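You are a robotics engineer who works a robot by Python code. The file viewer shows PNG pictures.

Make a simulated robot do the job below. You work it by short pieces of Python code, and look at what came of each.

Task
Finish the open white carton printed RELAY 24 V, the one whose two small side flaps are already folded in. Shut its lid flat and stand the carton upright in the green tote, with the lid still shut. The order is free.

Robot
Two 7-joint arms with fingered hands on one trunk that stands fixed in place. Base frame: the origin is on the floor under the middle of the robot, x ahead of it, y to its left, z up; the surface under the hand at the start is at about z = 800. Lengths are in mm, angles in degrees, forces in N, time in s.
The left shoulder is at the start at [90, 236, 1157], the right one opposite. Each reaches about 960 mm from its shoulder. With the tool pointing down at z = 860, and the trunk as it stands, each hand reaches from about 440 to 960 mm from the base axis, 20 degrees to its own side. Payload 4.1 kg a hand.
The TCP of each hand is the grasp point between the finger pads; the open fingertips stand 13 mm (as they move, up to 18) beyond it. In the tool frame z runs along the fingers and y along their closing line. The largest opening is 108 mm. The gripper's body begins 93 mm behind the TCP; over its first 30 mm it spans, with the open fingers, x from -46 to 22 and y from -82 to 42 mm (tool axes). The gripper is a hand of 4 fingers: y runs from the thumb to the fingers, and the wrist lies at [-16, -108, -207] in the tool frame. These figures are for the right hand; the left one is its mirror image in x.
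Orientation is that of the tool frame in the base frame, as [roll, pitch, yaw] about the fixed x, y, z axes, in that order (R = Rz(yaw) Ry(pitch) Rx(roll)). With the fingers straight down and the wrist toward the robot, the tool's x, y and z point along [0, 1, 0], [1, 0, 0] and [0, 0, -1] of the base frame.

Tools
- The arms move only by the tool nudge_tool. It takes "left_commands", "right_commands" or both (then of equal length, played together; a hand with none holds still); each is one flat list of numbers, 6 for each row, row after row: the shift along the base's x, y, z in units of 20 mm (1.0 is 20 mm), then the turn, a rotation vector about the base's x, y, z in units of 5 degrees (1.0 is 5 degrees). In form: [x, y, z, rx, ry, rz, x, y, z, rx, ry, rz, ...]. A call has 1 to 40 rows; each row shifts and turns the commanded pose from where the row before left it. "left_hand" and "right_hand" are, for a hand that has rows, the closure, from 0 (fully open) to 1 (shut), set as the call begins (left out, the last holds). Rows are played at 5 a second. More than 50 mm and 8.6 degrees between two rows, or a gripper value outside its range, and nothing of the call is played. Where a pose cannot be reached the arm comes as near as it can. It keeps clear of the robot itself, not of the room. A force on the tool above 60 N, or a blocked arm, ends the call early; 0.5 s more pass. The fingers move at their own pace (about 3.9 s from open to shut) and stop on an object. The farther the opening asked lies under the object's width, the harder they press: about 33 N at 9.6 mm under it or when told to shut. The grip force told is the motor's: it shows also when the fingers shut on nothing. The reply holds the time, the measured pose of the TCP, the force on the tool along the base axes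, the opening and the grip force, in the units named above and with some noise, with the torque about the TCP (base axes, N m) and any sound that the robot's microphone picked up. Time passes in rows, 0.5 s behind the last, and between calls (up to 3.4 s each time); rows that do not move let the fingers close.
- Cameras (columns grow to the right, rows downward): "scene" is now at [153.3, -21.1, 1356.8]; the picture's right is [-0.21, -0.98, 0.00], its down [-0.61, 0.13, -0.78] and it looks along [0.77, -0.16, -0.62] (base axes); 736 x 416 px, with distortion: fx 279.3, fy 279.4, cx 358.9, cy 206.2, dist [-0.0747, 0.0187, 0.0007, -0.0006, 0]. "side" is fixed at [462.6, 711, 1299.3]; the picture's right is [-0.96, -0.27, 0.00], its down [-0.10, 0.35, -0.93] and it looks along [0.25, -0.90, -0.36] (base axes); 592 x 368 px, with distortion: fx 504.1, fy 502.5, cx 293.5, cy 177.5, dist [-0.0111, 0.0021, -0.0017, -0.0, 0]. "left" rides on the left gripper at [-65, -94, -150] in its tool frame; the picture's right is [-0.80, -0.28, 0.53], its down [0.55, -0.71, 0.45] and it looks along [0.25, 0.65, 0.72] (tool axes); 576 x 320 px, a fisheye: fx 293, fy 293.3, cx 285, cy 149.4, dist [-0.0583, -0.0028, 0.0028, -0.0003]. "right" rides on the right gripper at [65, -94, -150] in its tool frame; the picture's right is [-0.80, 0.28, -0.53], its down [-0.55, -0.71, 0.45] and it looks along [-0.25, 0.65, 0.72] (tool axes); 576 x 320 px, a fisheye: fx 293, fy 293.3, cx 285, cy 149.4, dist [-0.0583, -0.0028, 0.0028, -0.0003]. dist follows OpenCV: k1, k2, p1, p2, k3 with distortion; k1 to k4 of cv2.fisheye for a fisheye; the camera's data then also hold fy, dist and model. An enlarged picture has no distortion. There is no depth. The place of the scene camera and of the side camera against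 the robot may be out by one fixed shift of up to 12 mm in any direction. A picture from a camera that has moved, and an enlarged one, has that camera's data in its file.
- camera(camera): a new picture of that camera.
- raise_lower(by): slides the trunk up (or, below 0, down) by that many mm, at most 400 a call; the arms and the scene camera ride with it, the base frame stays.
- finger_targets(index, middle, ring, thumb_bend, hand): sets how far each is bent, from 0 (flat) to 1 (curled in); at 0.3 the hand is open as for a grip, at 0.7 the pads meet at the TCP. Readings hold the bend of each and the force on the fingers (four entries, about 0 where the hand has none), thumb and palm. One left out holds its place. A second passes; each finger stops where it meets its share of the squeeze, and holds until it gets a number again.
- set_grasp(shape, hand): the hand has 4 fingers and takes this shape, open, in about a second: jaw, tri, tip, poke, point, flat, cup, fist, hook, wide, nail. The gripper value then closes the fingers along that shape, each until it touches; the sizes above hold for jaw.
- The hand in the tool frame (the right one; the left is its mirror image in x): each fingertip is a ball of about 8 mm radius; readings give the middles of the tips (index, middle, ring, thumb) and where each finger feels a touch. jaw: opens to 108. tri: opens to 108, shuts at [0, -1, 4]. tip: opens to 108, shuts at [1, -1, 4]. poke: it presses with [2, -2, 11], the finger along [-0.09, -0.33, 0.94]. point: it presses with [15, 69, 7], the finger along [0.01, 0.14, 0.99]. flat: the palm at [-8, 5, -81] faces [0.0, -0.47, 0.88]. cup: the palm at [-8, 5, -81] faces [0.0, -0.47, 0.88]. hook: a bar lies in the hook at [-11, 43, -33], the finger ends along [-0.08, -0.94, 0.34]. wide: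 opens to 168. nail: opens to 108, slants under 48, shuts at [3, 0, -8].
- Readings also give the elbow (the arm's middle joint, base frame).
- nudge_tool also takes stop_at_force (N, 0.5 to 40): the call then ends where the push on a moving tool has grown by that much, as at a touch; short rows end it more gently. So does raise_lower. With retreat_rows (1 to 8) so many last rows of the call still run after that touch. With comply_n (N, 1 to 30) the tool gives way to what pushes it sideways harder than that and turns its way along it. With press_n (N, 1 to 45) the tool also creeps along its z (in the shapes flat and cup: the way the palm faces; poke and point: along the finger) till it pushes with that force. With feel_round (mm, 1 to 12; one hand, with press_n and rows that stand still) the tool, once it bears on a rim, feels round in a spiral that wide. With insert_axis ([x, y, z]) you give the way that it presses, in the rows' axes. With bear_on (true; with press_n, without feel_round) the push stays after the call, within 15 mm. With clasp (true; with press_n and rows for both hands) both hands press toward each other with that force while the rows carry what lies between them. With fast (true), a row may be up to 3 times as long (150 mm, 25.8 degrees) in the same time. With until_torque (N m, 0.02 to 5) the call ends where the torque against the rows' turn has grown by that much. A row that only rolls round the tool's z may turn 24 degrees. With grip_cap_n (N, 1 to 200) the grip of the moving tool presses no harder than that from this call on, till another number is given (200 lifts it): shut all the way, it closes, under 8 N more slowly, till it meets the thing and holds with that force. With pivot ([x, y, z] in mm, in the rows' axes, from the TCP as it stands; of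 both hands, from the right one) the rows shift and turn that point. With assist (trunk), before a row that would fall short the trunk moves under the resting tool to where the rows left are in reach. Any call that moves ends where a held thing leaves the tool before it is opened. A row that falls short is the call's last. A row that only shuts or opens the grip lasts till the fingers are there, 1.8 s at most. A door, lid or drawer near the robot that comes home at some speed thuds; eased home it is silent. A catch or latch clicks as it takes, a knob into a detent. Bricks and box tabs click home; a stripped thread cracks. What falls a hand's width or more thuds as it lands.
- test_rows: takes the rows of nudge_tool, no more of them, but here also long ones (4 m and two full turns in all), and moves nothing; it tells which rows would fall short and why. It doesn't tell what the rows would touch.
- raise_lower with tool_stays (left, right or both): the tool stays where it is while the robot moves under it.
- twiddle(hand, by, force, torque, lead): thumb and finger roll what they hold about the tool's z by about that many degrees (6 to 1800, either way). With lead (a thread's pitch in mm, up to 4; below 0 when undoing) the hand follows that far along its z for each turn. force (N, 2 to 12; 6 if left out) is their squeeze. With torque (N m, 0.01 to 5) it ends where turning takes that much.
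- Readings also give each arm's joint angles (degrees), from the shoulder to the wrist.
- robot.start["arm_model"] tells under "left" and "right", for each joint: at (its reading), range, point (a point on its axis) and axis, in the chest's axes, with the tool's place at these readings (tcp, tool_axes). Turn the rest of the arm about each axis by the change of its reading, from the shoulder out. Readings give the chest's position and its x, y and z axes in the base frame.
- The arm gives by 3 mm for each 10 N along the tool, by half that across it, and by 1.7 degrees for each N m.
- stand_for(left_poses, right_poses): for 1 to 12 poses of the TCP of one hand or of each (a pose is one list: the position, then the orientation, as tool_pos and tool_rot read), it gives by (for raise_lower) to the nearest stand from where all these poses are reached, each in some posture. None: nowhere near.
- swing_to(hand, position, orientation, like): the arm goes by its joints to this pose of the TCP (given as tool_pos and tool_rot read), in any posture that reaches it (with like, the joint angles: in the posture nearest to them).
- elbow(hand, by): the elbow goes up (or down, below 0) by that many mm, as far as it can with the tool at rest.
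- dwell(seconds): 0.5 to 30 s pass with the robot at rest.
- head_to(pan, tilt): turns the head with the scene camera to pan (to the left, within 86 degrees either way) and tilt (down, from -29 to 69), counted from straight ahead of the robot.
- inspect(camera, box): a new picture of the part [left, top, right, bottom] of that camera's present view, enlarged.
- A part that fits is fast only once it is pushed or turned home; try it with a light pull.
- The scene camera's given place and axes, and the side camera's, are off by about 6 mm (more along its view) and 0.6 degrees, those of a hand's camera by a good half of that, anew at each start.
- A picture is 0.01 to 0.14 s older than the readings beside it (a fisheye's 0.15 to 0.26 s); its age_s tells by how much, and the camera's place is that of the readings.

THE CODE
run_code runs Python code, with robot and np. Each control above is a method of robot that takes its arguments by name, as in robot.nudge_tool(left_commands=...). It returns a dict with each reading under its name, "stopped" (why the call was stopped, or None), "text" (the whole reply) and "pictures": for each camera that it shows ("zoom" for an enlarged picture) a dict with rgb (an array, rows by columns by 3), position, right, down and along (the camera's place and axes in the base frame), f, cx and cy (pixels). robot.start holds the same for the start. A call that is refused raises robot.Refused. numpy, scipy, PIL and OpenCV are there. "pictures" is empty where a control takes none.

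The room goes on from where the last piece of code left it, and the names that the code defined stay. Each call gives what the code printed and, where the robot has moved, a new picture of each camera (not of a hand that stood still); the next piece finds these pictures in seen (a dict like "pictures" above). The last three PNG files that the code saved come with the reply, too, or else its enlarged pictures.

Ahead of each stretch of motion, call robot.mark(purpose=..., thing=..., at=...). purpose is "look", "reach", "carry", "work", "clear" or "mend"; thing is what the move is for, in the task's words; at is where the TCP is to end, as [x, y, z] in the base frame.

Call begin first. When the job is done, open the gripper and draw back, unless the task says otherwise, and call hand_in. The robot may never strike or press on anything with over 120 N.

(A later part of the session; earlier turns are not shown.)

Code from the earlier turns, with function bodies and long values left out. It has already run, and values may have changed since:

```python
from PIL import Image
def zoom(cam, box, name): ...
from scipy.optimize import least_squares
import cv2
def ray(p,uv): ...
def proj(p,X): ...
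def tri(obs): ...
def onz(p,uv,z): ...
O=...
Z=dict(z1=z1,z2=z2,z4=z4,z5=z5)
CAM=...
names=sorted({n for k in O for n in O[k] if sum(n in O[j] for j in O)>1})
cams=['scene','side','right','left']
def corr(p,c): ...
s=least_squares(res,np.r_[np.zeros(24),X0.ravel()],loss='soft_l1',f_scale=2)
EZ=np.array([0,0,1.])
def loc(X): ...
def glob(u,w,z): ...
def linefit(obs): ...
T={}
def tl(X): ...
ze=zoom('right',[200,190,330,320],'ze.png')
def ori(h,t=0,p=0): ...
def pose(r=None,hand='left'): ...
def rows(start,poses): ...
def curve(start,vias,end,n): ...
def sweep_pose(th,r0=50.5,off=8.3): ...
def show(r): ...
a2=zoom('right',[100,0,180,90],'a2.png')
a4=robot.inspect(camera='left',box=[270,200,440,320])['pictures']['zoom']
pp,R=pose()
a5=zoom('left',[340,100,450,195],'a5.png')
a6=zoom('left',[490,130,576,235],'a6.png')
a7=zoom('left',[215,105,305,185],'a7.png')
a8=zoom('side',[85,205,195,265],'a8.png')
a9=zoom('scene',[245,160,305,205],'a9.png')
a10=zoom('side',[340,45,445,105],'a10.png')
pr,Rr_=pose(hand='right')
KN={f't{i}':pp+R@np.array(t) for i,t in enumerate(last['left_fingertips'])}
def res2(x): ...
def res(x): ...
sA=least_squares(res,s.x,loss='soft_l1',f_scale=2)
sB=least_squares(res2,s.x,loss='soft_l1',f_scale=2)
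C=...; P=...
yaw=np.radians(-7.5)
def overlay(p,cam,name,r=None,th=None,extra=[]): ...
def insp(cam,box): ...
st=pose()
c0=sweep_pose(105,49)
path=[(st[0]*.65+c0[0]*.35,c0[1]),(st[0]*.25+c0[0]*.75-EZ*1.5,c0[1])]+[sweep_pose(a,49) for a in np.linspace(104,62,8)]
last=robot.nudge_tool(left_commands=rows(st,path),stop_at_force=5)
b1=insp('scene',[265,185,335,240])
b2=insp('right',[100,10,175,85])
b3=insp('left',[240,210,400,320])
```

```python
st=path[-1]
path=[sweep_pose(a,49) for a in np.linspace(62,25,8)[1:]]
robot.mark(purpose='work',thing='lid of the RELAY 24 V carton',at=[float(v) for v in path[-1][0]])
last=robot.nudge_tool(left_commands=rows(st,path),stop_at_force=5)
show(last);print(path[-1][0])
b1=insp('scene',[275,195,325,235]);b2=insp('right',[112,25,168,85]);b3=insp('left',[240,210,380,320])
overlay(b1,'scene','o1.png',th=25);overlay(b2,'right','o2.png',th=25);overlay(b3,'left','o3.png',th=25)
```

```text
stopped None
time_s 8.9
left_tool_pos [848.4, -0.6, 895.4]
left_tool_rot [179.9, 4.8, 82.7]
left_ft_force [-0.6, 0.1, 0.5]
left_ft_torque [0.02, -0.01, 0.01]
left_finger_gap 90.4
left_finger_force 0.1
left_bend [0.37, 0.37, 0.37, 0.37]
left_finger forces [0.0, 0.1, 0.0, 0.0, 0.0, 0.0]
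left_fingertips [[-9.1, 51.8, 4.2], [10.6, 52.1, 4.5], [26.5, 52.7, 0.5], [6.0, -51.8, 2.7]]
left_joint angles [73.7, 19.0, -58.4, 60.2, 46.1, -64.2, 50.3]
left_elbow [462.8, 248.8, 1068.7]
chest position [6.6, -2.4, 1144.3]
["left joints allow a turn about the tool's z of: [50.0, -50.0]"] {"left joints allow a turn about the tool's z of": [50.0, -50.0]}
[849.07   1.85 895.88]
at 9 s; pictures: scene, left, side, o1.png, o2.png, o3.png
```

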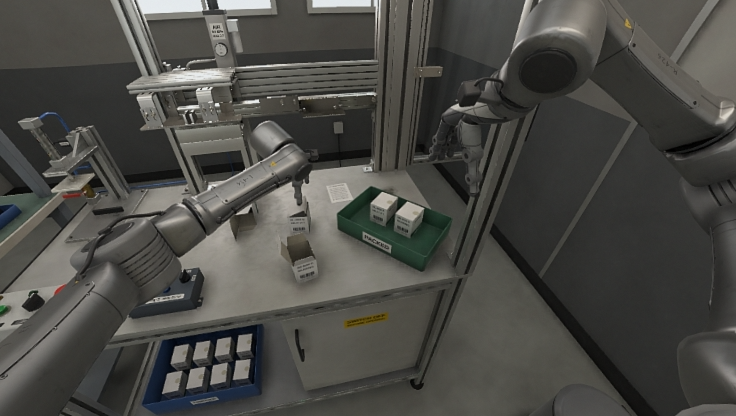

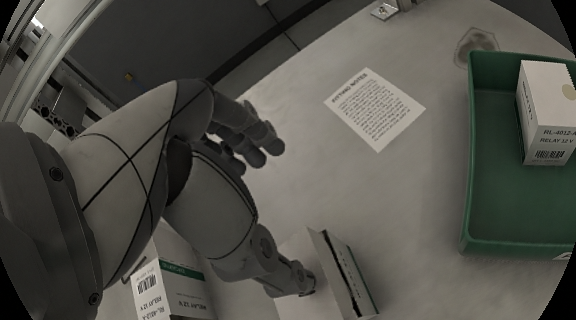

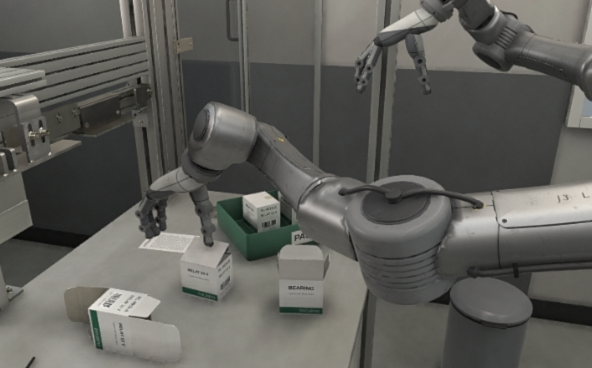

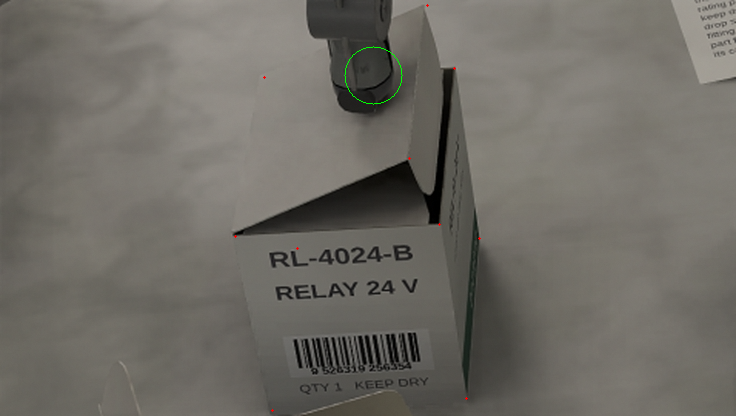

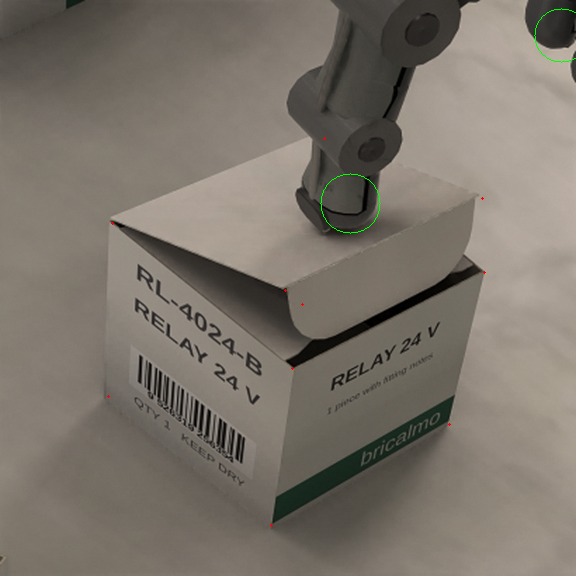

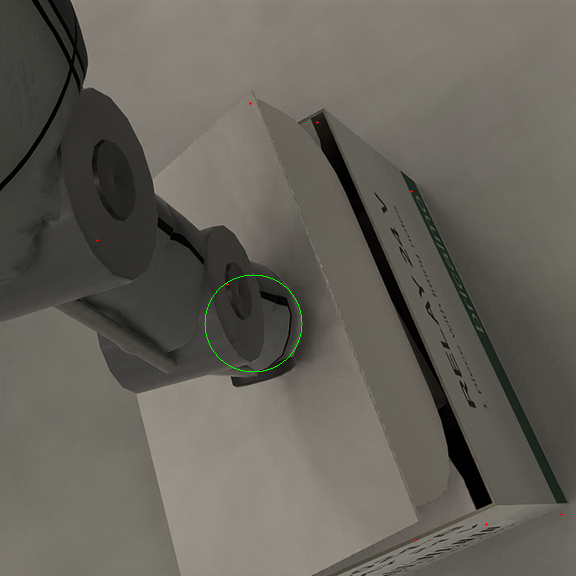

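```python
st=path[-1]
path=[sweep_pose(a,49+(25-a)*.03) for a in [21,17,13,10,7,5,3,1.5,0,-1.5]]
robot.mark(purpose='work',thing='lid of the RELAY 24 V carton',at=[float(v) for v in path[-1][0]])
last=robot.nudge_tool(left_commands=rows(st,path)+[0]*18,stop_at_force=6)
show(last);print(path[-1][0]);print(last['text'])
b1=insp('scene',[275,195,325,235]);b2=insp('right',[112,25,168,85]);b3=insp('left',[240,210,380,320])
for p,n in ((b1,'o1.png'),(b2,'o2.png'),(b3,'o3.png')): Image.fromarray(p['rgb']).save(n)
```

```text
stopped None
time_s 11.8
left_tool_pos [847.5, -3.7, 879.7]
left_tool_rot [-179.9, -0.2, 82.7]
left_ft_force [0.7, 1.3, 3.3]
left_ft_torque [0.03, 0.15, 0.0]
left_finger_gap 90.2
left_finger_force 0.0
left_bend [0.37, 0.37, 0.37, 0.37]
left_finger forces [0.0, 0.0, 0.0, 0.0, 2.3, 0.0]
left_fingertips [[-9.1, 51.8, 4.2], [10.6, 52.1, 4.5], [26.5, 52.7, 0.5], [5.6, -52.7, 3.0]]
left_joint angles [74.4, 16.3, -61.2, 56.8, 43.6, -64.9, 50.0]
left_elbow [461.5, 229.6, 1065.9]
chest position [6.3, -2.4, 1144.3]
["left joints allow a turn about the tool's z of: [40.0, -40.0]"] {'left_mean force': [0.56, 0.42, 2.6], 'left_touch': [None, None, None, [3.1, -58.9, 10.6]], 'right_mean force': [0.39, 0.29, -0.01], "left joints allow a turn about the tool's z of": [40.0, -40.0]}
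[848.33  -3.73 877.67]
time_s: 11.8
left_tool_pos: [847.5, -3.7, 879.7]
left_tool_rot: [-179.9, -0.2, 82.7]
left_ft_force: [0.7, 1.3, 3.3]
left_mean force: [0.56, 0.42, 2.6]
left_ft_torque: [0.03, 0.15, 0.0]
left_finger_gap: 90.2
left_finger_force: 0.0
left_shape: jaw
left_bend: [0.37, 0.37, 0.37, 0.37]
left_finger forces: [0.0, 0.0, 0.0, 0.0, 2.3, 0.0]
left_fingertips: [[-9.1, 51.8, 4.2], [10.6, 52.1, 4.5], [26.5, 52.7, 0.5], [5.6, -52.7, 3.0]]
left_touch: [-, -, -, [3.1, -58.9, 10.6]]
left_joint angles: [74.4, 16.3, -61.2, 56.8, 43.6, -64.9, 50.0]
left_elbow: [461.5, 229.6, 1065.9]
right_tool_pos: [523.8, -264.1, 1118.5]
right_tool_rot: [-179.9, -0.1, 90.0]
right_ft_force: [0.2, -0.3, 0.2]
right_mean force: [0.39, 0.29, -0.01]
right_ft_torque: [0.0, -0.01, -0.02]
right_finger_gap: 107.9
right_finger_force: 0.1
right_shape: jaw
right_bend: [0.3, 0.3, 0.3, 0.3]
right_finger forces: [0.0, 0.0, 0.1, 0.0, 0.0, 0.0]
right_fingertips: [[8.7, 61.3, 3.5], [-9.8, 61.9, 4.1], [-28.4, 61.5, -0.4], [-6.9, -61.5, 2.7]]
right_joint angles: [64.1, 73.9, -23.3, 118.1, -103.4, 100.1, -128.5]
right_elbow: [299.8, -555.8, 1182.4]
left joints allow a turn about the tool's z of: [40.0, -40.0]
trunk travel left (down, up): [-652.0, 288.0]
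chest position: [6.3, -2.4, 1144.3]
chest axes: [[1.0, 0.0, -0.0044], [0.0, 1.0, 0.0015], [0.0044, -0.0015, 1.0]]
head pan, tilt: [-12.1, 38.2]
at 12 s; pictures: scene, left, side, o1.png, o2.png, o3.png
```

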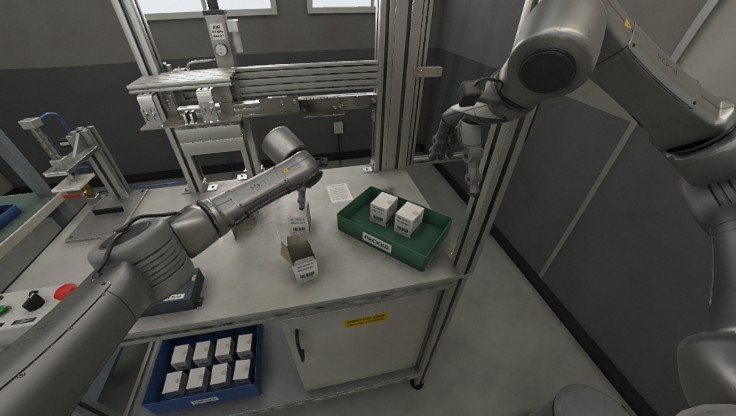

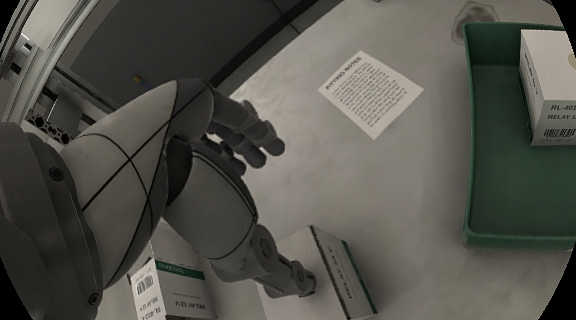

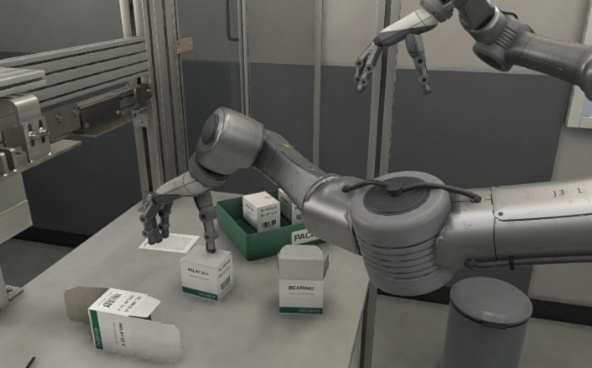

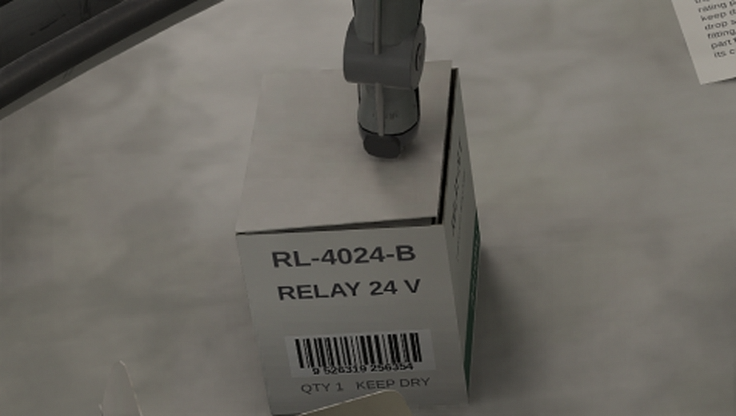

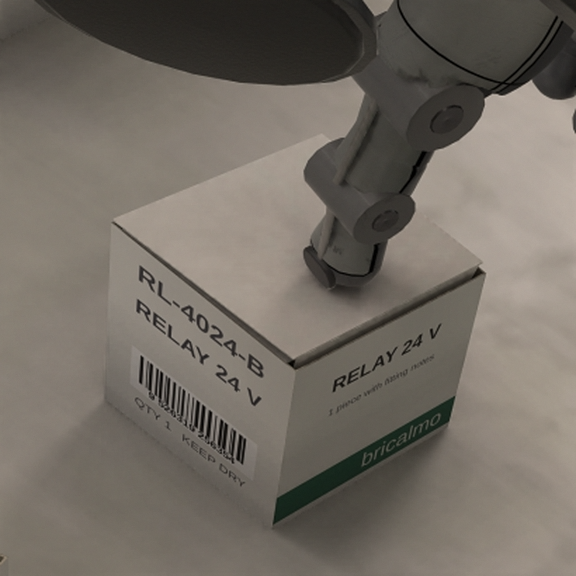

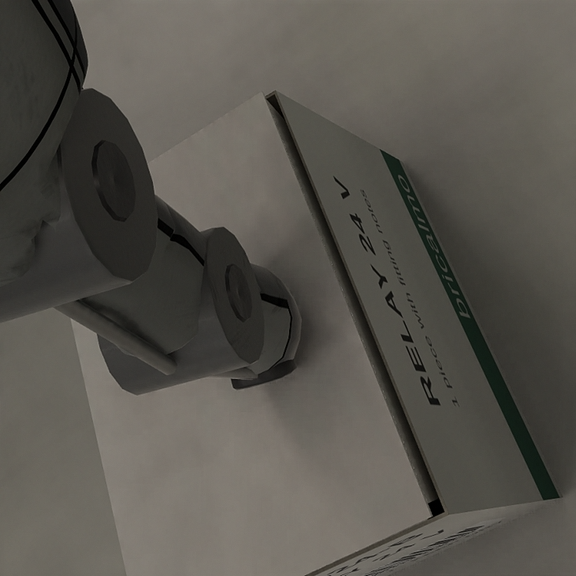

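```python
st=path[-1]
path=[(st[0]-EZ*d,st[1]) for d in (0.75,1.5,2.25,3)]
robot.mark(purpose='work',thing='lid of the RELAY 24 V carton',at=[float(v) for v in path[-1][0]])
last=robot.nudge_tool(left_commands=rows(st,path)+[0]*12,stop_at_force=6)
show(last);print(path[-1][0])
b1=insp('scene',[275,195,325,235]);b2=insp('right',[112,25,168,85]);b3=insp('left',[240,210,380,320])
for p,n in ((b1,'o1.png'),(b2,'o2.png'),(b3,'o3.png')): Image.fromarray(p['rgb']).save(n)
```

```text
stopped None
time_s 13.2
left_tool_pos [848.1, -5.4, 878.0]
left_tool_rot [-179.7, -0.2, 82.6]
left_ft_force [0.4, 0.8, 5.5]
left_ft_torque [0.04, 0.32, -0.06]
left_finger_gap 92.5
left_finger_force 0.1
left_bend [0.37, 0.37, 0.37, 0.35]
left_finger forces [0.1, 0.1, 0.0, 0.1, 5.4, 0.0]
left_fingertips [[-9.1, 51.8, 4.2], [10.6, 52.1, 4.5], [26.5, 52.7, 0.5], [5.6, -52.7, 3.0]]
left_joint angles [74.5, 16.0, -61.2, 56.0, 43.8, -64.7, 49.7]
left_elbow [464.6, 227.6, 1065.6]
chest position [4.5, -1.4, 1144.9]
["left joints allow a turn about the tool's z of: [40.0, -40.0]", 'heard: thud'] {'left_mean force': [0.86, 0.77, 5.16], 'left_touch': [None, None, None, [2.0, -58.6, 10.8]], 'right_mean force': [-0.21, -0.09, 0.07], "left joints allow a turn about the tool's z of": [40.0, -40.0], 'heard': 'thud'}
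[848.33  -3.73 874.67]
at 13 s; pictures: scene, side, o1.png, o2.png, o3.png
```

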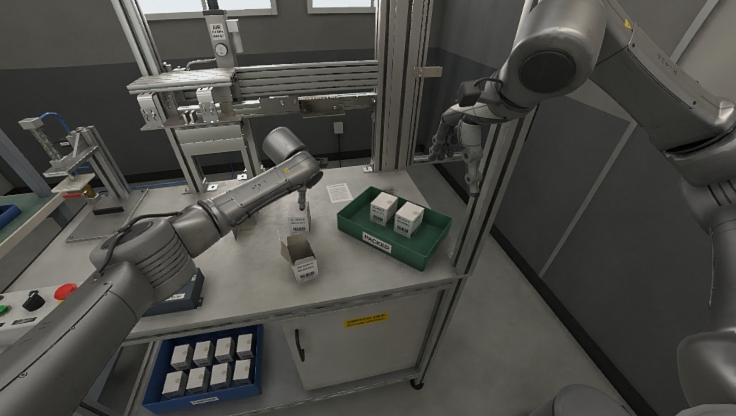

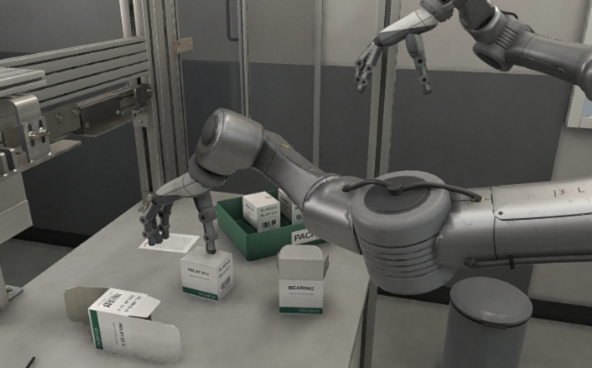

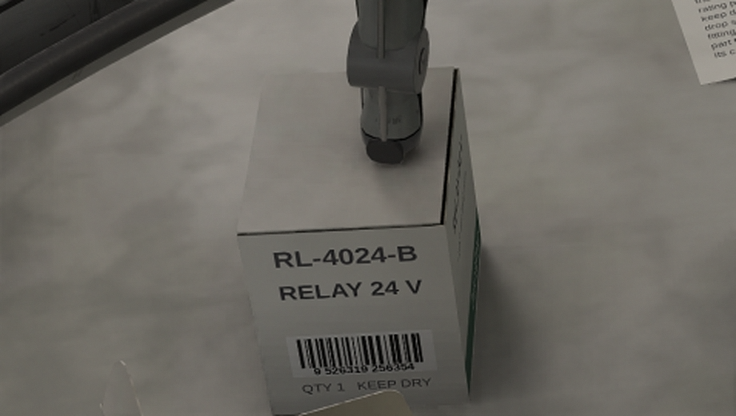

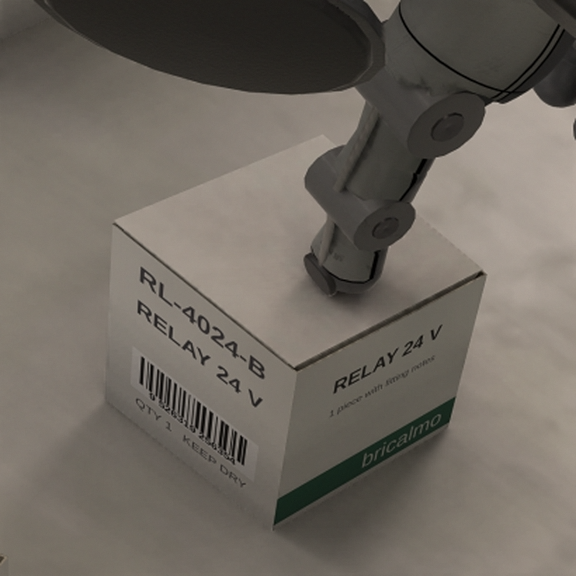

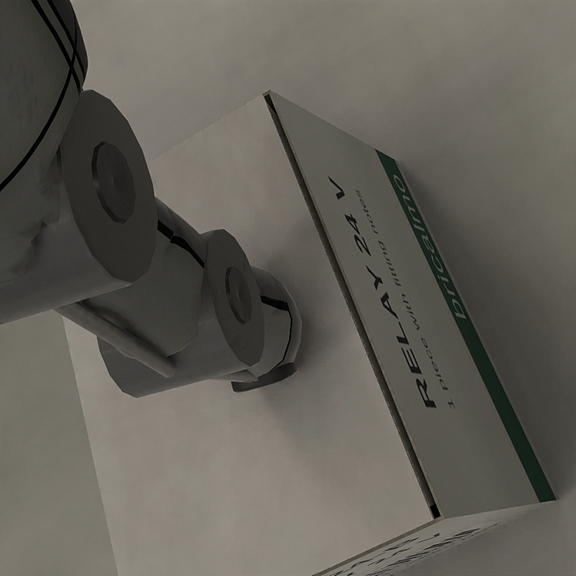

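```python
st=path[-1]
Rg=ori(-7.5)
grip=(glob(0,33,-17),Rg)
over=(glob(0,33,20),Rg)
path=[(st[0]+EZ*4,Rg),(st[0]+EZ*11,Rg),(glob(45,40,25),Rg),(glob(30,37.5,28),Rg),(glob(14,35,28),Rg),(glob(4,33.5,25),Rg),over]
robot.mark(purpose='reach',thing='RELAY 24 V carton',at=[float(v) for v in grip[0]])
last=robot.nudge_tool(left_commands=rows(st,path))
show(last);print(path[-1][0])
b1=insp('scene',[275,190,325,235]);b2=insp('side',[160,210,250,305]);b3=insp('left',[220,120,380,320])
overlay(b1,'scene','o1.png');overlay(b2,'side','o2.png');overlay(b3,'left','o3.png')
```

```text
stopped None
time_s 14.9
left_tool_pos [800.0, 12.3, 886.9]
left_tool_rot [179.8, -0.1, 82.7]
left_ft_force [0.6, 0.0, -1.1]
left_ft_torque [0.01, -0.04, 0.01]
left_finger_gap 92.0
left_finger_force 0.1
left_bend [0.37, 0.37, 0.37, 0.36]
left_finger forces [0.0, 0.0, 0.1, 0.0, 0.1, 0.0]
left_fingertips [[-9.1, 51.8, 4.2], [10.6, 52.1, 4.5], [26.5, 52.7, 0.5], [4.9, -51.4, 3.0]]
left_joint angles [69.4, 24.2, -60.7, 76.4, 39.9, -72.4, 57.6]
left_elbow [455.2, 292.4, 1048.5]
chest position [5.1, -1.6, 1144.5]
["left joints allow a turn about the tool's z of: [80.0, -70.0]"] {"left joints allow a turn about the tool's z of": [80.0, -70.0]}
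[798.58  15.24 887.2 ]
at 15 s; pictures: scene, left, side, o1.png, o2.png, o3.png
```

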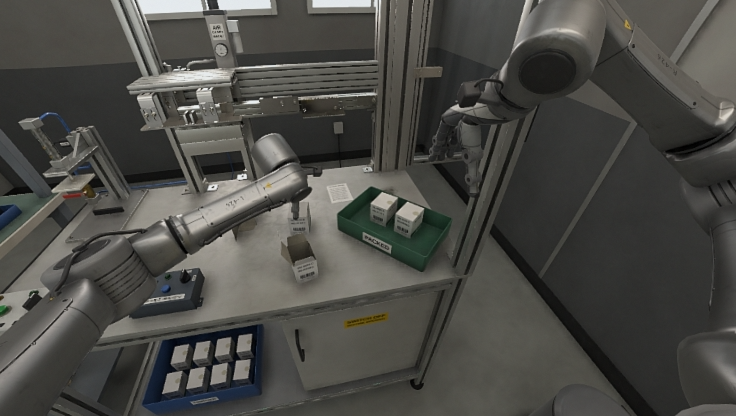

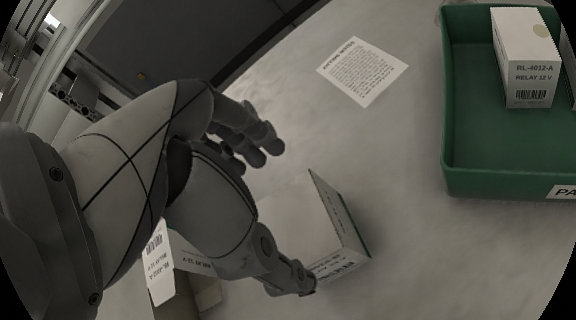

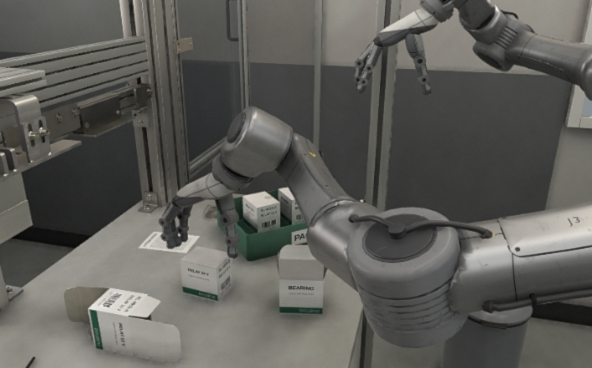

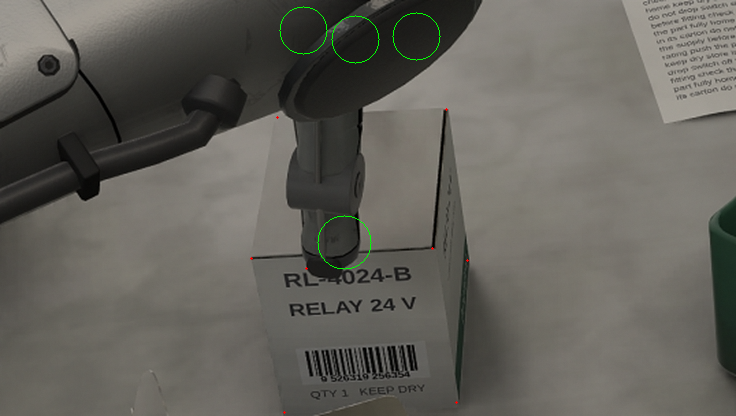

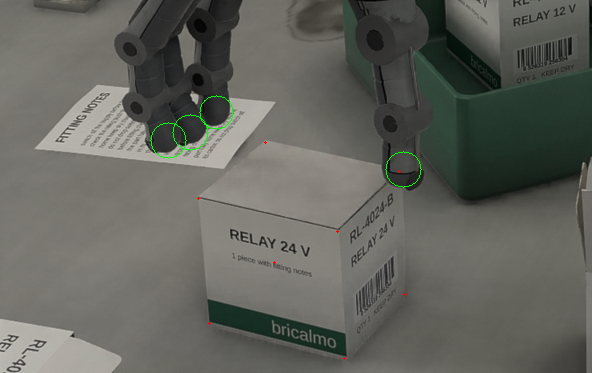

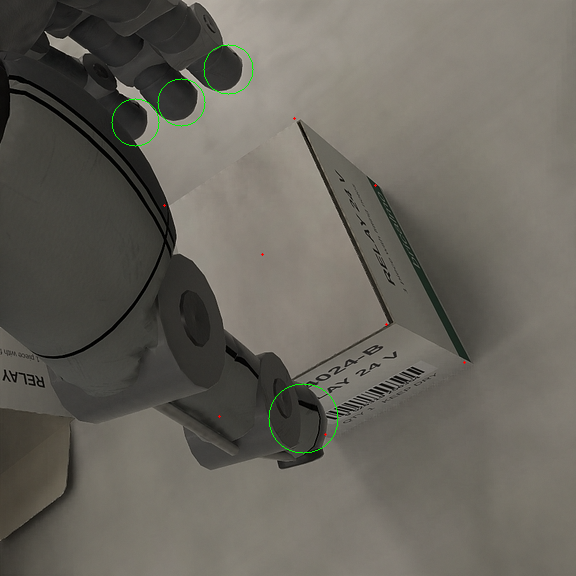

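```python
st=path[-1]
path=curve(st,[],grip,5)
robot.mark(purpose='reach',thing='RELAY 24 V carton',at=[float(v) for v in grip[0]])
last=robot.nudge_tool(left_commands=rows(st,path))
assert last['stopped'] is None and max(last['left_finger forces'])<1
last=robot.nudge_tool(left_commands=[0]*18,left_hand=1,grip_cap_n=6)
show(last);print(path[-1][0])
b1=insp('scene',[275,190,325,235]);b2=insp('side',[160,210,250,305]);b3=insp('left',[220,120,380,320])
overlay(b1,'scene','o1.png');overlay(b2,'side','o2.png');overlay(b3,'left','o3.png')
```

```text
stopped None
time_s 18.5
left_tool_pos [798.1, 13.6, 850.2]
left_tool_rot [179.9, 0.0, 82.6]
left_ft_force [-0.4, 0.1, 0.5]
left_ft_torque [0.0, -0.01, -0.01]
left_finger_gap 65.6
left_finger_force 6.0
left_bend [0.47, 0.48, 0.48, 0.44]
left_finger forces [3.0, 2.3, 0.9, 0.1, 6.2, 0.0]
left_fingertips [[-8.9, 38.2, 3.9], [8.9, 37.5, 3.7], [27.0, 37.5, -1.0], [4.8, -44.0, 2.4]]
left_joint angles [66.7, 23.0, -61.8, 74.5, 37.5, -69.5, 57.9]
left_elbow [447.6, 288.0, 1026.3]
chest position [5.1, -1.7, 1144.5]
["left joints allow a turn about the tool's z of: [70.0, -70.0]"] {'left_mean force': [-0.06, -0.04, -0.18], 'left_touch': [[-9.1, 32.7, 4.3], [8.9, 32.6, 4.3], [27.5, 31.1, 0.2], [5.3, -39.0, 2.6]], 'right_mean force': [0.19, -0.12, -0.01], "left joints allow a turn about the tool's z of": [70.0, -70.0]}
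[798.58  15.24 850.2 ]
at 19 s; pictures: scene, left, side, o1.png, o2.png, o3.png
```

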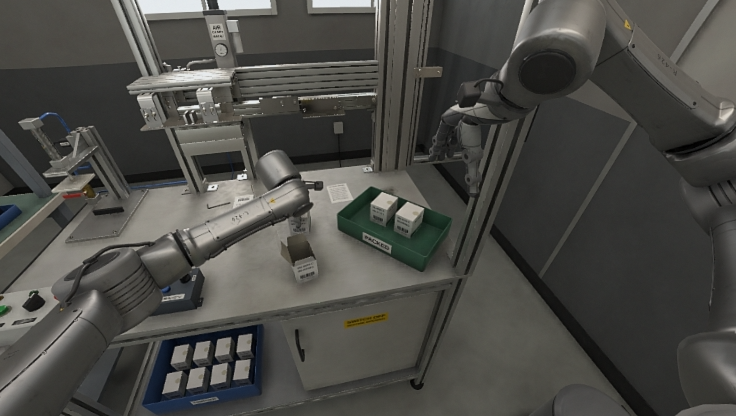

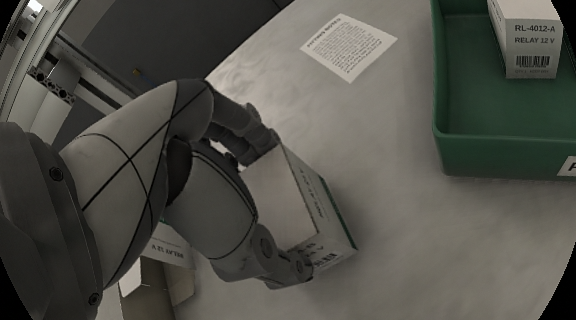

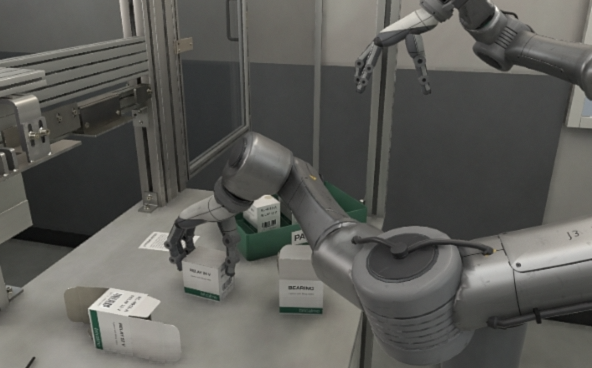

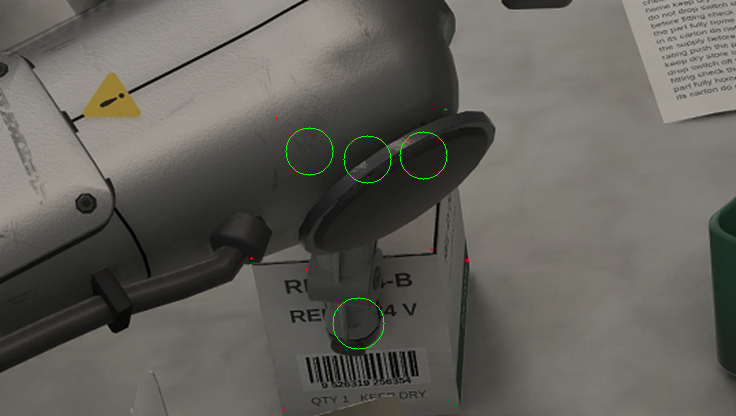

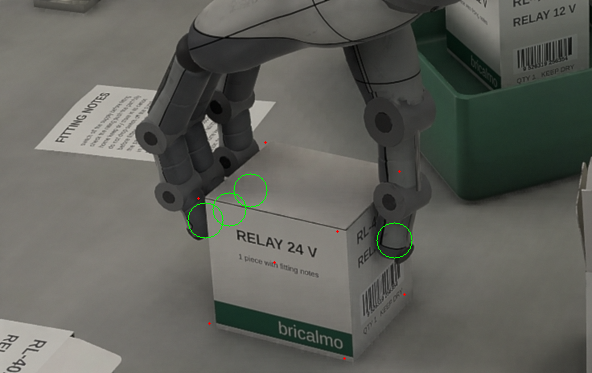

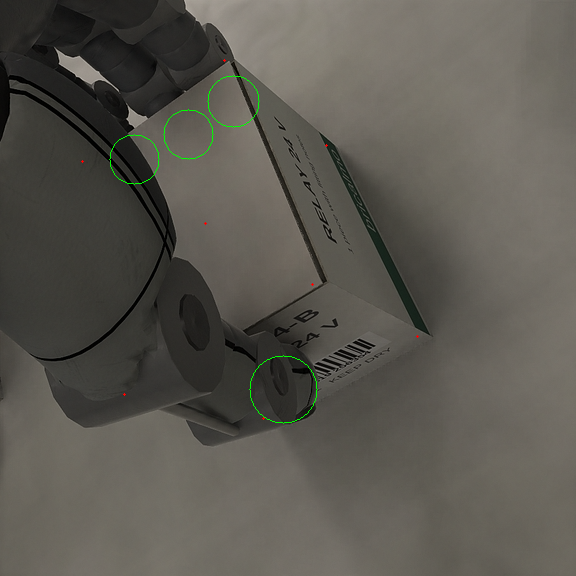

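```python
ZC={k:corr(Z[k],C[CAM[k]]) for k in Z}
T['NL']=tri([(ZC['z3'],(168,165)),(ZC['z7'],(124,61)),(ZC['z8'],(158,228))])
T['NR']=tri([(ZC['z3'],(503,327)),(ZC['z7'],(229,505)),(ZC['z8'],(549,138))])
T['FR']=tri([(ZC['z3'],(601,183)),(ZC['z7'],(488,432)),(ZC['z8'],(412,49))])
T['FL']=tri([(ZC['z3'],(298,63)),(ZC['z7'],(366,77)),(ZC['z8'],(55,118))])
TL=T['NR'][0]-T['NL'][0]+T['FR'][0]-T['FL'][0];TL[2]=0;TL/=np.linalg.norm(TL);TS=np.cross(EZ,TL);T0=T['NL'][0]*[1,1,0]
hT=np.degrees(np.arctan2(TS[1],TS[0]));print(hT)
for k in T: print(k,T[k],tl(T[k][0]))
for n in names:
    if n[0] in 'b': print(n,tl(P[n]))
print('inner end wall',[tl(onz(ZC['z7'],uv,T['NR'][0][2])) for uv in [(260,495),(460,438)]])
print('post',onz(ZC['z3'],(617,403),803.6),onz(ZC['z3'],(594,350),803.6),onz(corr(ze,C['right']),(162,370),803.6),onz(corr(ze,C['right']),(188,310),803.6))
sc=corr(robot.start['pictures']['scene'],C['scene']);print('wall',onz(sc,(500,243),0),onz(sc,(570,352),0),onz(sc,(600,400),0))
place=(T0+TL*241+TS*84+EZ*853.2,ori(hT));print(place[0],'cam',place[0]+place[1]@np.array([-65,-94,-150]))
hover=(place[0]+EZ*92,place[1])
st=grip
lift=[(grip[0]+EZ*d,Rg) for d in (4,14,30)]
def carry_path(n=22):
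    from scipy.interpolate import BSpline
    cp=np.array([grip[0],grip[0]+EZ*60,grip[0]+[-3,-8,108],(grip[0]+hover[0])/2*[1,1,0]+[15,0,965],hover[0]+[15,15,18],hover[0]])
    b=BSpline([0,0,0,0,1/3,2/3,1,1,1,1],cp,3);u=np.linspace(0,1,500);X=b(u);d=np.r_[0,np.cumsum(np.linalg.norm(np.diff(X,axis=0),axis=1))];d/=d[-1];o=[]
    for i in range(1,n+1):
        s_=i/n;s_=s_*s_*(3-2*s_);k=np.clip((s_-.12)/.78,0,1);k=k*k*(3-2*k)
        o.append((b(np.interp(s_,d,u)),ori(-7.5+(hT+7.5)*k)))
    return o
path=carry_path()
rs=pose(hand='right');rend=(rs[0]+[-180,-40,90],rs[1]);rpath=curve(rs,[],rend,12);rpath+=[rend]*(len(path)-12)
for p,R_ in path: print(p,p+R_@np.array([-65,-94,-150]))
print(np.abs(np.array(rows(st,path)).reshape(-1,6)).max(0))
print(robot.test_rows(left_commands=rows(st,path+[place]),right_commands=rows(rs,rpath+[rend]))['text'])
```

```text
-48.01981465492708
NL (array([761.99, -84.27, 861.63]), [1.2, 0.4, 1.1]) [  0.     0.   861.63]
NR (array([ 560.73, -267.66,  860.38]), [0.3, 0.6, 0.3]) [272.28   1.71 860.38]
FR (array([ 675.17, -393.35,  861.22]), [0.4, 0.7, 0.6]) [271.28 171.69 861.22]
FL (array([ 878.36, -212.83,  860.17]), [1.8, 1.6, 0.5]) [ -0.51 173.41 860.17]
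bFLT [138.53 156.01 870.24]
bFRT [192.44 155.09 870.76]
bNLB [137.96  87.49 805.87]
bNLT [137.13  87.29 870.27]
bNRB [191.39  86.45 805.88]
bNRT [191.64  85.93 872.33]
inner end wall [array([271.17,  18.75, 860.38]), array([270.31, 149.46, 860.38])]
post [ 528.24 -342.88  803.6 ] [ 572.68 -348.97  803.6 ] [ 531.92 -347.98  803.6 ] [ 558.29 -348.68  803.6 ]
wall [ 1248.56 -1246.49     0.  ] [  504.37 -1151.18     0.  ] [  298.38 -1121.11     0.  ]
[ 639.03 -307.91  853.2 ] cam [ 527.83 -281.51 1003.2 ]
[798.58  15.24 852.85] [ 696.9   -36.93 1002.85]
[798.57  15.2  860.49] [ 696.89  -36.98 1010.49]
[798.48  14.98 872.59] [ 696.8   -37.2  1022.59]
[798.18  14.2  888.66] [ 696.5   -37.97 1038.66]
[797.24  11.79 908.05] [ 695.53  -40.34 1058.05]
[794.34   4.45 929.07] [ 691.99  -46.41 1079.07]
[787.48 -12.75 945.48] [ 683.58  -60.34 1095.48]
[777.94 -36.43 954.18] [ 671.73  -78.6  1104.18]
[767.17 -62.43 958.79] [ 658.27  -97.12 1108.79]
[755.53 -89.45 961.29] [ 644.13 -114.97 1111.29]
[ 743.27 -116.83  962.6 ] [ 630.01 -132.11 1112.6 ]
[ 730.58 -144.04  963.24] [ 616.39 -148.86 1113.24]
[ 717.67 -170.6   963.53] [ 603.5  -165.63 1113.53]
[ 704.83 -196.08  963.51] [ 591.33 -182.75 1113.51]
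[ 692.34 -220.06  963.02] [ 579.77 -200.33 1113.02]
[ 680.46 -242.09  961.94] [ 568.71 -218.15 1111.94]
[ 669.46 -261.7   960.17] [ 558.17 -235.68 1110.17]
[ 659.61 -278.43  957.63] [ 548.41 -252.03 1107.63]
[ 651.22 -291.74  954.31] [ 540.02 -265.34 1104.31]
[ 644.67 -301.15  950.43] [ 533.48 -274.75 1100.43]
[ 640.47 -306.37  946.81] [ 529.28 -279.97 1096.81]
[ 639.03 -307.91  945.2 ] [ 527.83 -281.51 1095.2 ]
[0.65 1.37 1.05 0.   0.   1.05]
every row is in reach
left fingertips at the last pose, as now bent (base frame): [[658.0, -343.0, 849.0], [671.0, -331.0, 849.0], [685.0, -319.0, 853.0], [613.0, -273.0, 850.0]]
right fingertips at the last pose, as now bent (base frame): [[404.0, -294.0, 1205.0], [405.0, -313.0, 1205.0], [405.0, -331.0, 1209.0], [282.0, -310.0, 1207.0]]
at 19 s; pictures: scene, side
```

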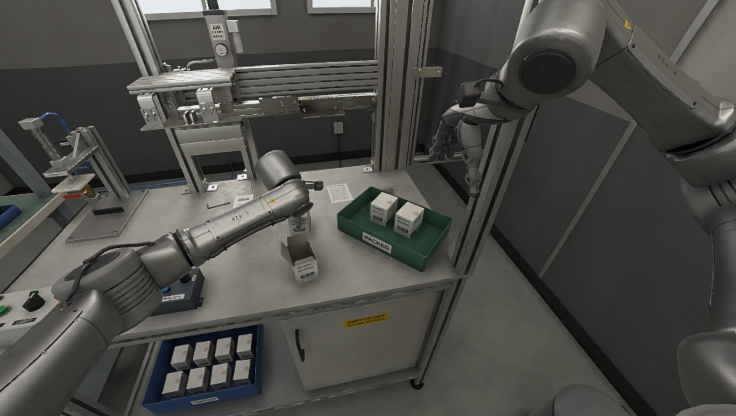

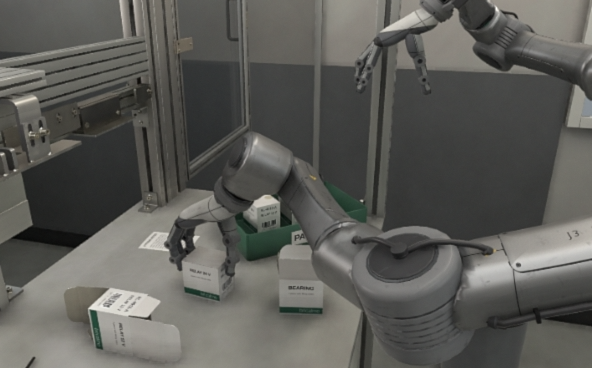

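```python
place=(T0+TL*238+TS*82+EZ*853.2,ori(hT));hover=(place[0]+EZ*86,place[1])
path=carry_path()
robot.mark(purpose='carry',thing='RELAY 24 V carton to the green tote',at=[float(v) for v in place[0]])
last=robot.nudge_tool(left_commands=rows(st,path),right_commands=rows(rs,rpath))
show(last);print(path[-1][0],last['right_tool_pos'],last['right_ft_force'])
def held(r=None):
    p,R=pose(r);return [p+R@np.array([x,y,z]) for x in(-21,32.4) for y in(-37.7,31.3) for z in(-17,46.6)]
foot=[place[0]+place[1]@np.array([x,y,46.6]) for x in(-21,32.4) for y in(-37.7,31.3)]
ex=held()+foot+[P[n] for n in('bNRT','bFRT','bNRB')]+[T['NR'][0],T['FR'][0]]
b1=insp('scene',[380,170,480,280]);b2=insp('side',[280,130,390,240]);b3=insp('left',[220,80,420,320])
overlay(b1,'scene','o1.png',extra=ex);overlay(b2,'side','o2.png',extra=ex);overlay(b3,'left','o3.png',extra=ex)
```

```text
stopped None
time_s 24.0
left_tool_pos [639.4, -305.6, 937.8]
left_tool_rot [-180.0, 0.0, 42.3]
left_ft_force [-0.8, -0.4, -0.9]
left_ft_torque [-0.01, 0.02, -0.03]
left_finger_gap 65.5
left_finger_force 6.0
left_bend [0.47, 0.47, 0.48, 0.44]
left_finger forces [2.8, 2.1, 1.4, 0.1, 6.1, 0.1]
left_fingertips [[-7.2, 38.1, 5.1], [8.8, 37.8, 5.2], [27.3, 37.8, 0.8], [4.8, -44.0, 2.4]]
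left_joint angles [83.1, -1.5, -63.3, 68.8, 52.3, -66.7, 38.2]
left_elbow [443.9, 100.1, 1093.2]
chest position [4.9, -3.6, 1144.6]
["left joints allow a turn about the tool's z of: [50.0, -40.0]", "right joints allow a turn about the tool's z of: [30.0, -60.0]"] {'left_touch': [[-8.6, 33.3, 4.9], [9.0, 31.6, 4.3], [28.7, 31.5, -0.5], [5.5, -36.9, 2.9]], "left joints allow a turn about the tool's z of": [50.0, -40.0], "right joints allow a turn about the tool's z of": [30.0, -60.0]}
[ 639.92 -304.42  939.2 ] [341.9, -302.4, 1209.0] [0.6, -0.5, -0.2]
at 24 s; pictures: scene, right, left, side, o1.png, o2.png, o3.png
```

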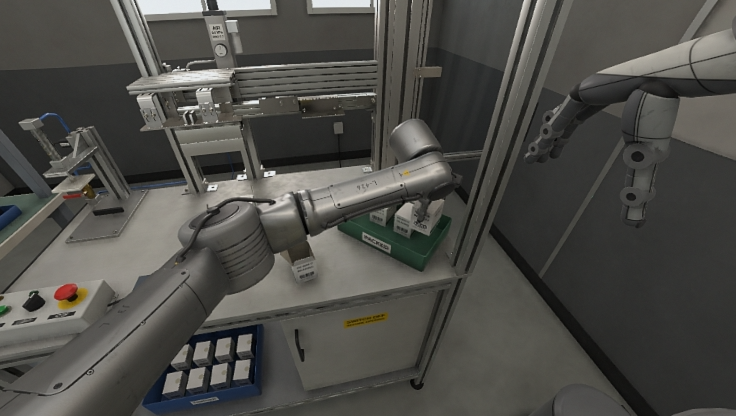

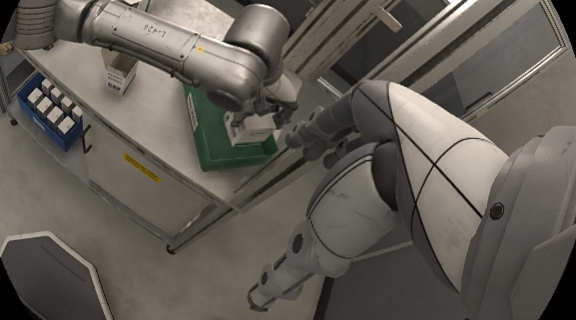

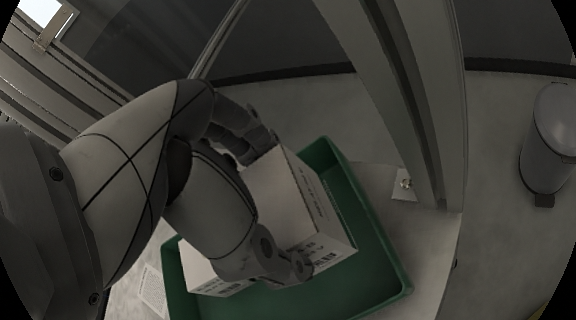

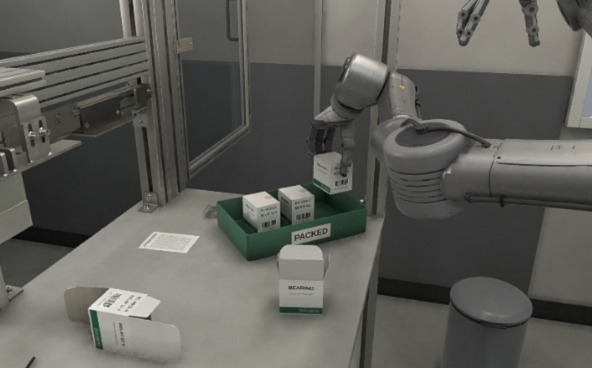

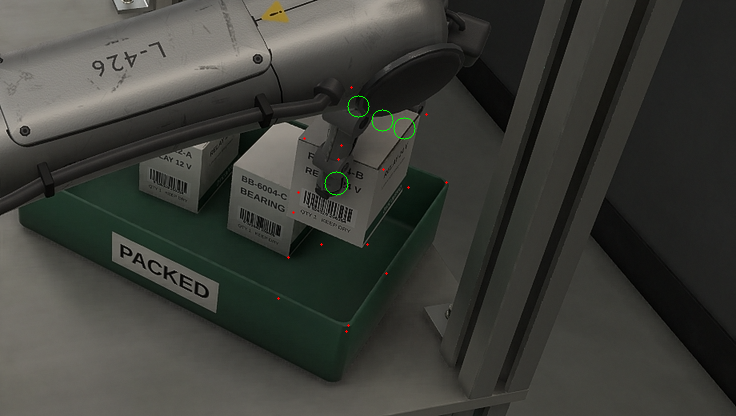

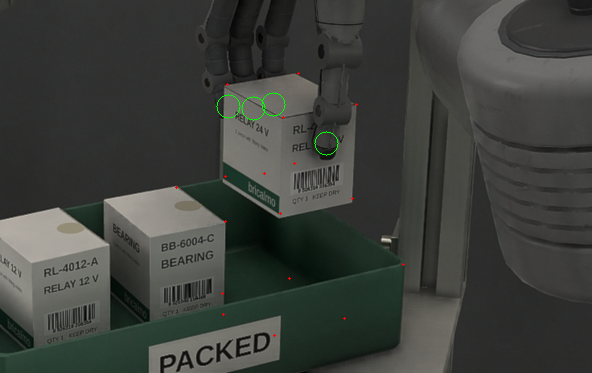

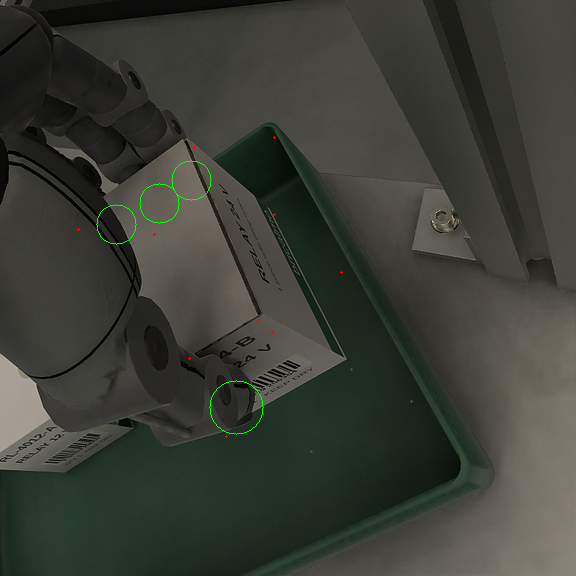

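```python
q1,q2=corr(b1,C['scene']),corr(b2,C['side'])
for n,a,b in [('NLT',(297,139),(279,118)),('NRT',(380,170),(353,104)),('NRB',(362,247),(352,201)),('NLB',(291,217),(279,215)),('FRT',(420,113),(296,73)),('bFLT',(280,123),(104,199)),('bNLT',(233,168),(149,233))]:
    X,e=tri([(q1,a),(q2,b)]);print(n,tl(X),e)
```

```text
NLT [202.97  42.25 954.76] [0.7, 0.7]
NRT [258.35  44.96 954.21] [0.8, 0.8]
NRB [258.47  41.46 890.58] [0.2, 0.2]
NLB [206.31  43.23 889.24] [1.2, 1.2]
FRT [256.84 111.15 955.82] [0.1, 0.1]
bFLT [139.92 156.91 869.5 ] [1.7, 1.7]
bNLT [138.19  86.1  872.09] [2.7, 2.7]
at 24 s; pictures: none, as the robot has not moved
```

```python
st=path[-1]
path=[(st[0]-EZ*d,st[1]) for d in (5,16,30,45,58,68,74)]
robot.mark(purpose='carry',thing='RELAY 24 V carton into the green tote',at=[float(v) for v in st[0]-EZ*85])
last=robot.nudge_tool(left_commands=rows(st,path));print(last['stopped'],last['left_ft_force'])
assert last['stopped'] is None and np.linalg.norm(last['left_ft_force'])<4
st2=path[-1];path=[(st[0]-EZ*d,st[1]) for d in (77,80,82,83.5,85,86,87)]
last=robot.nudge_tool(left_commands=rows(st2,path)+[0]*12,stop_at_force=2.5)
show(last)
b1=insp('scene',[380,180,470,280]);b2=insp('side',[280,160,390,245]);b3=insp('left',[220,80,440,320])
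for p,n in ((b1,'o1.png'),(b2,'o2.png'),(b3,'o3.png')): Image.fromarray(p['rgb']).save(n)
```

```text
None [-0.3, -0.7, 0.4]
stopped stopped in row 9 (left hand): the force on the tool changed by as much as was asked; the commanded pose now lies on the row's line, as far along as the tool got
time_s 28.3
left_tool_pos [639.2, -306.5, 854.2]
left_tool_rot [179.9, 0.0, 42.3]
left_ft_force [-1.2, 1.1, 0.8]
left_ft_torque [-0.01, -0.03, 0.02]
left_finger_gap 65.5
left_finger_force 6.0
left_bend [0.47, 0.48, 0.48, 0.44]
left_finger forces [2.8, 2.3, 1.0, 0.1, 6.4, 0.0]
left_fingertips [[-8.9, 38.2, 5.0], [9.4, 38.4, 4.3], [27.3, 37.8, 0.8], [4.8, -44.0, 2.4]]
left_joint angles [83.0, -0.6, -78.9, 66.5, 55.0, -53.3, 45.1]
left_elbow [443.2, 105.2, 1081.8]
chest position [4.8, -3.6, 1144.6]
["left joints allow a turn about the tool's z of: [40.0, -40.0]", "stopped in row 9 (left hand): the force on the tool changed by as much as was asked; the commanded pose now lies on the row's line, as far along as the tool got"] {'left_mean force': [0.79, -0.38, 2.34], 'left_touch': [[-8.8, 31.7, 5.5], [10.6, 31.7, 4.0], [27.3, 31.0, 0.9], [5.0, -38.1, 2.7]], 'right_mean force': [-0.24, -0.11, -0.04], "left joints allow a turn about the tool's z of": [40.0, -40.0], 'stopped in row 9 (left hand)': "the force on the tool changed by as much as was asked; the commanded pose now lies on the row's line, as far along as the tool got"}
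at 28 s; pictures: scene, left, side, o1.png, o2.png, o3.png
```

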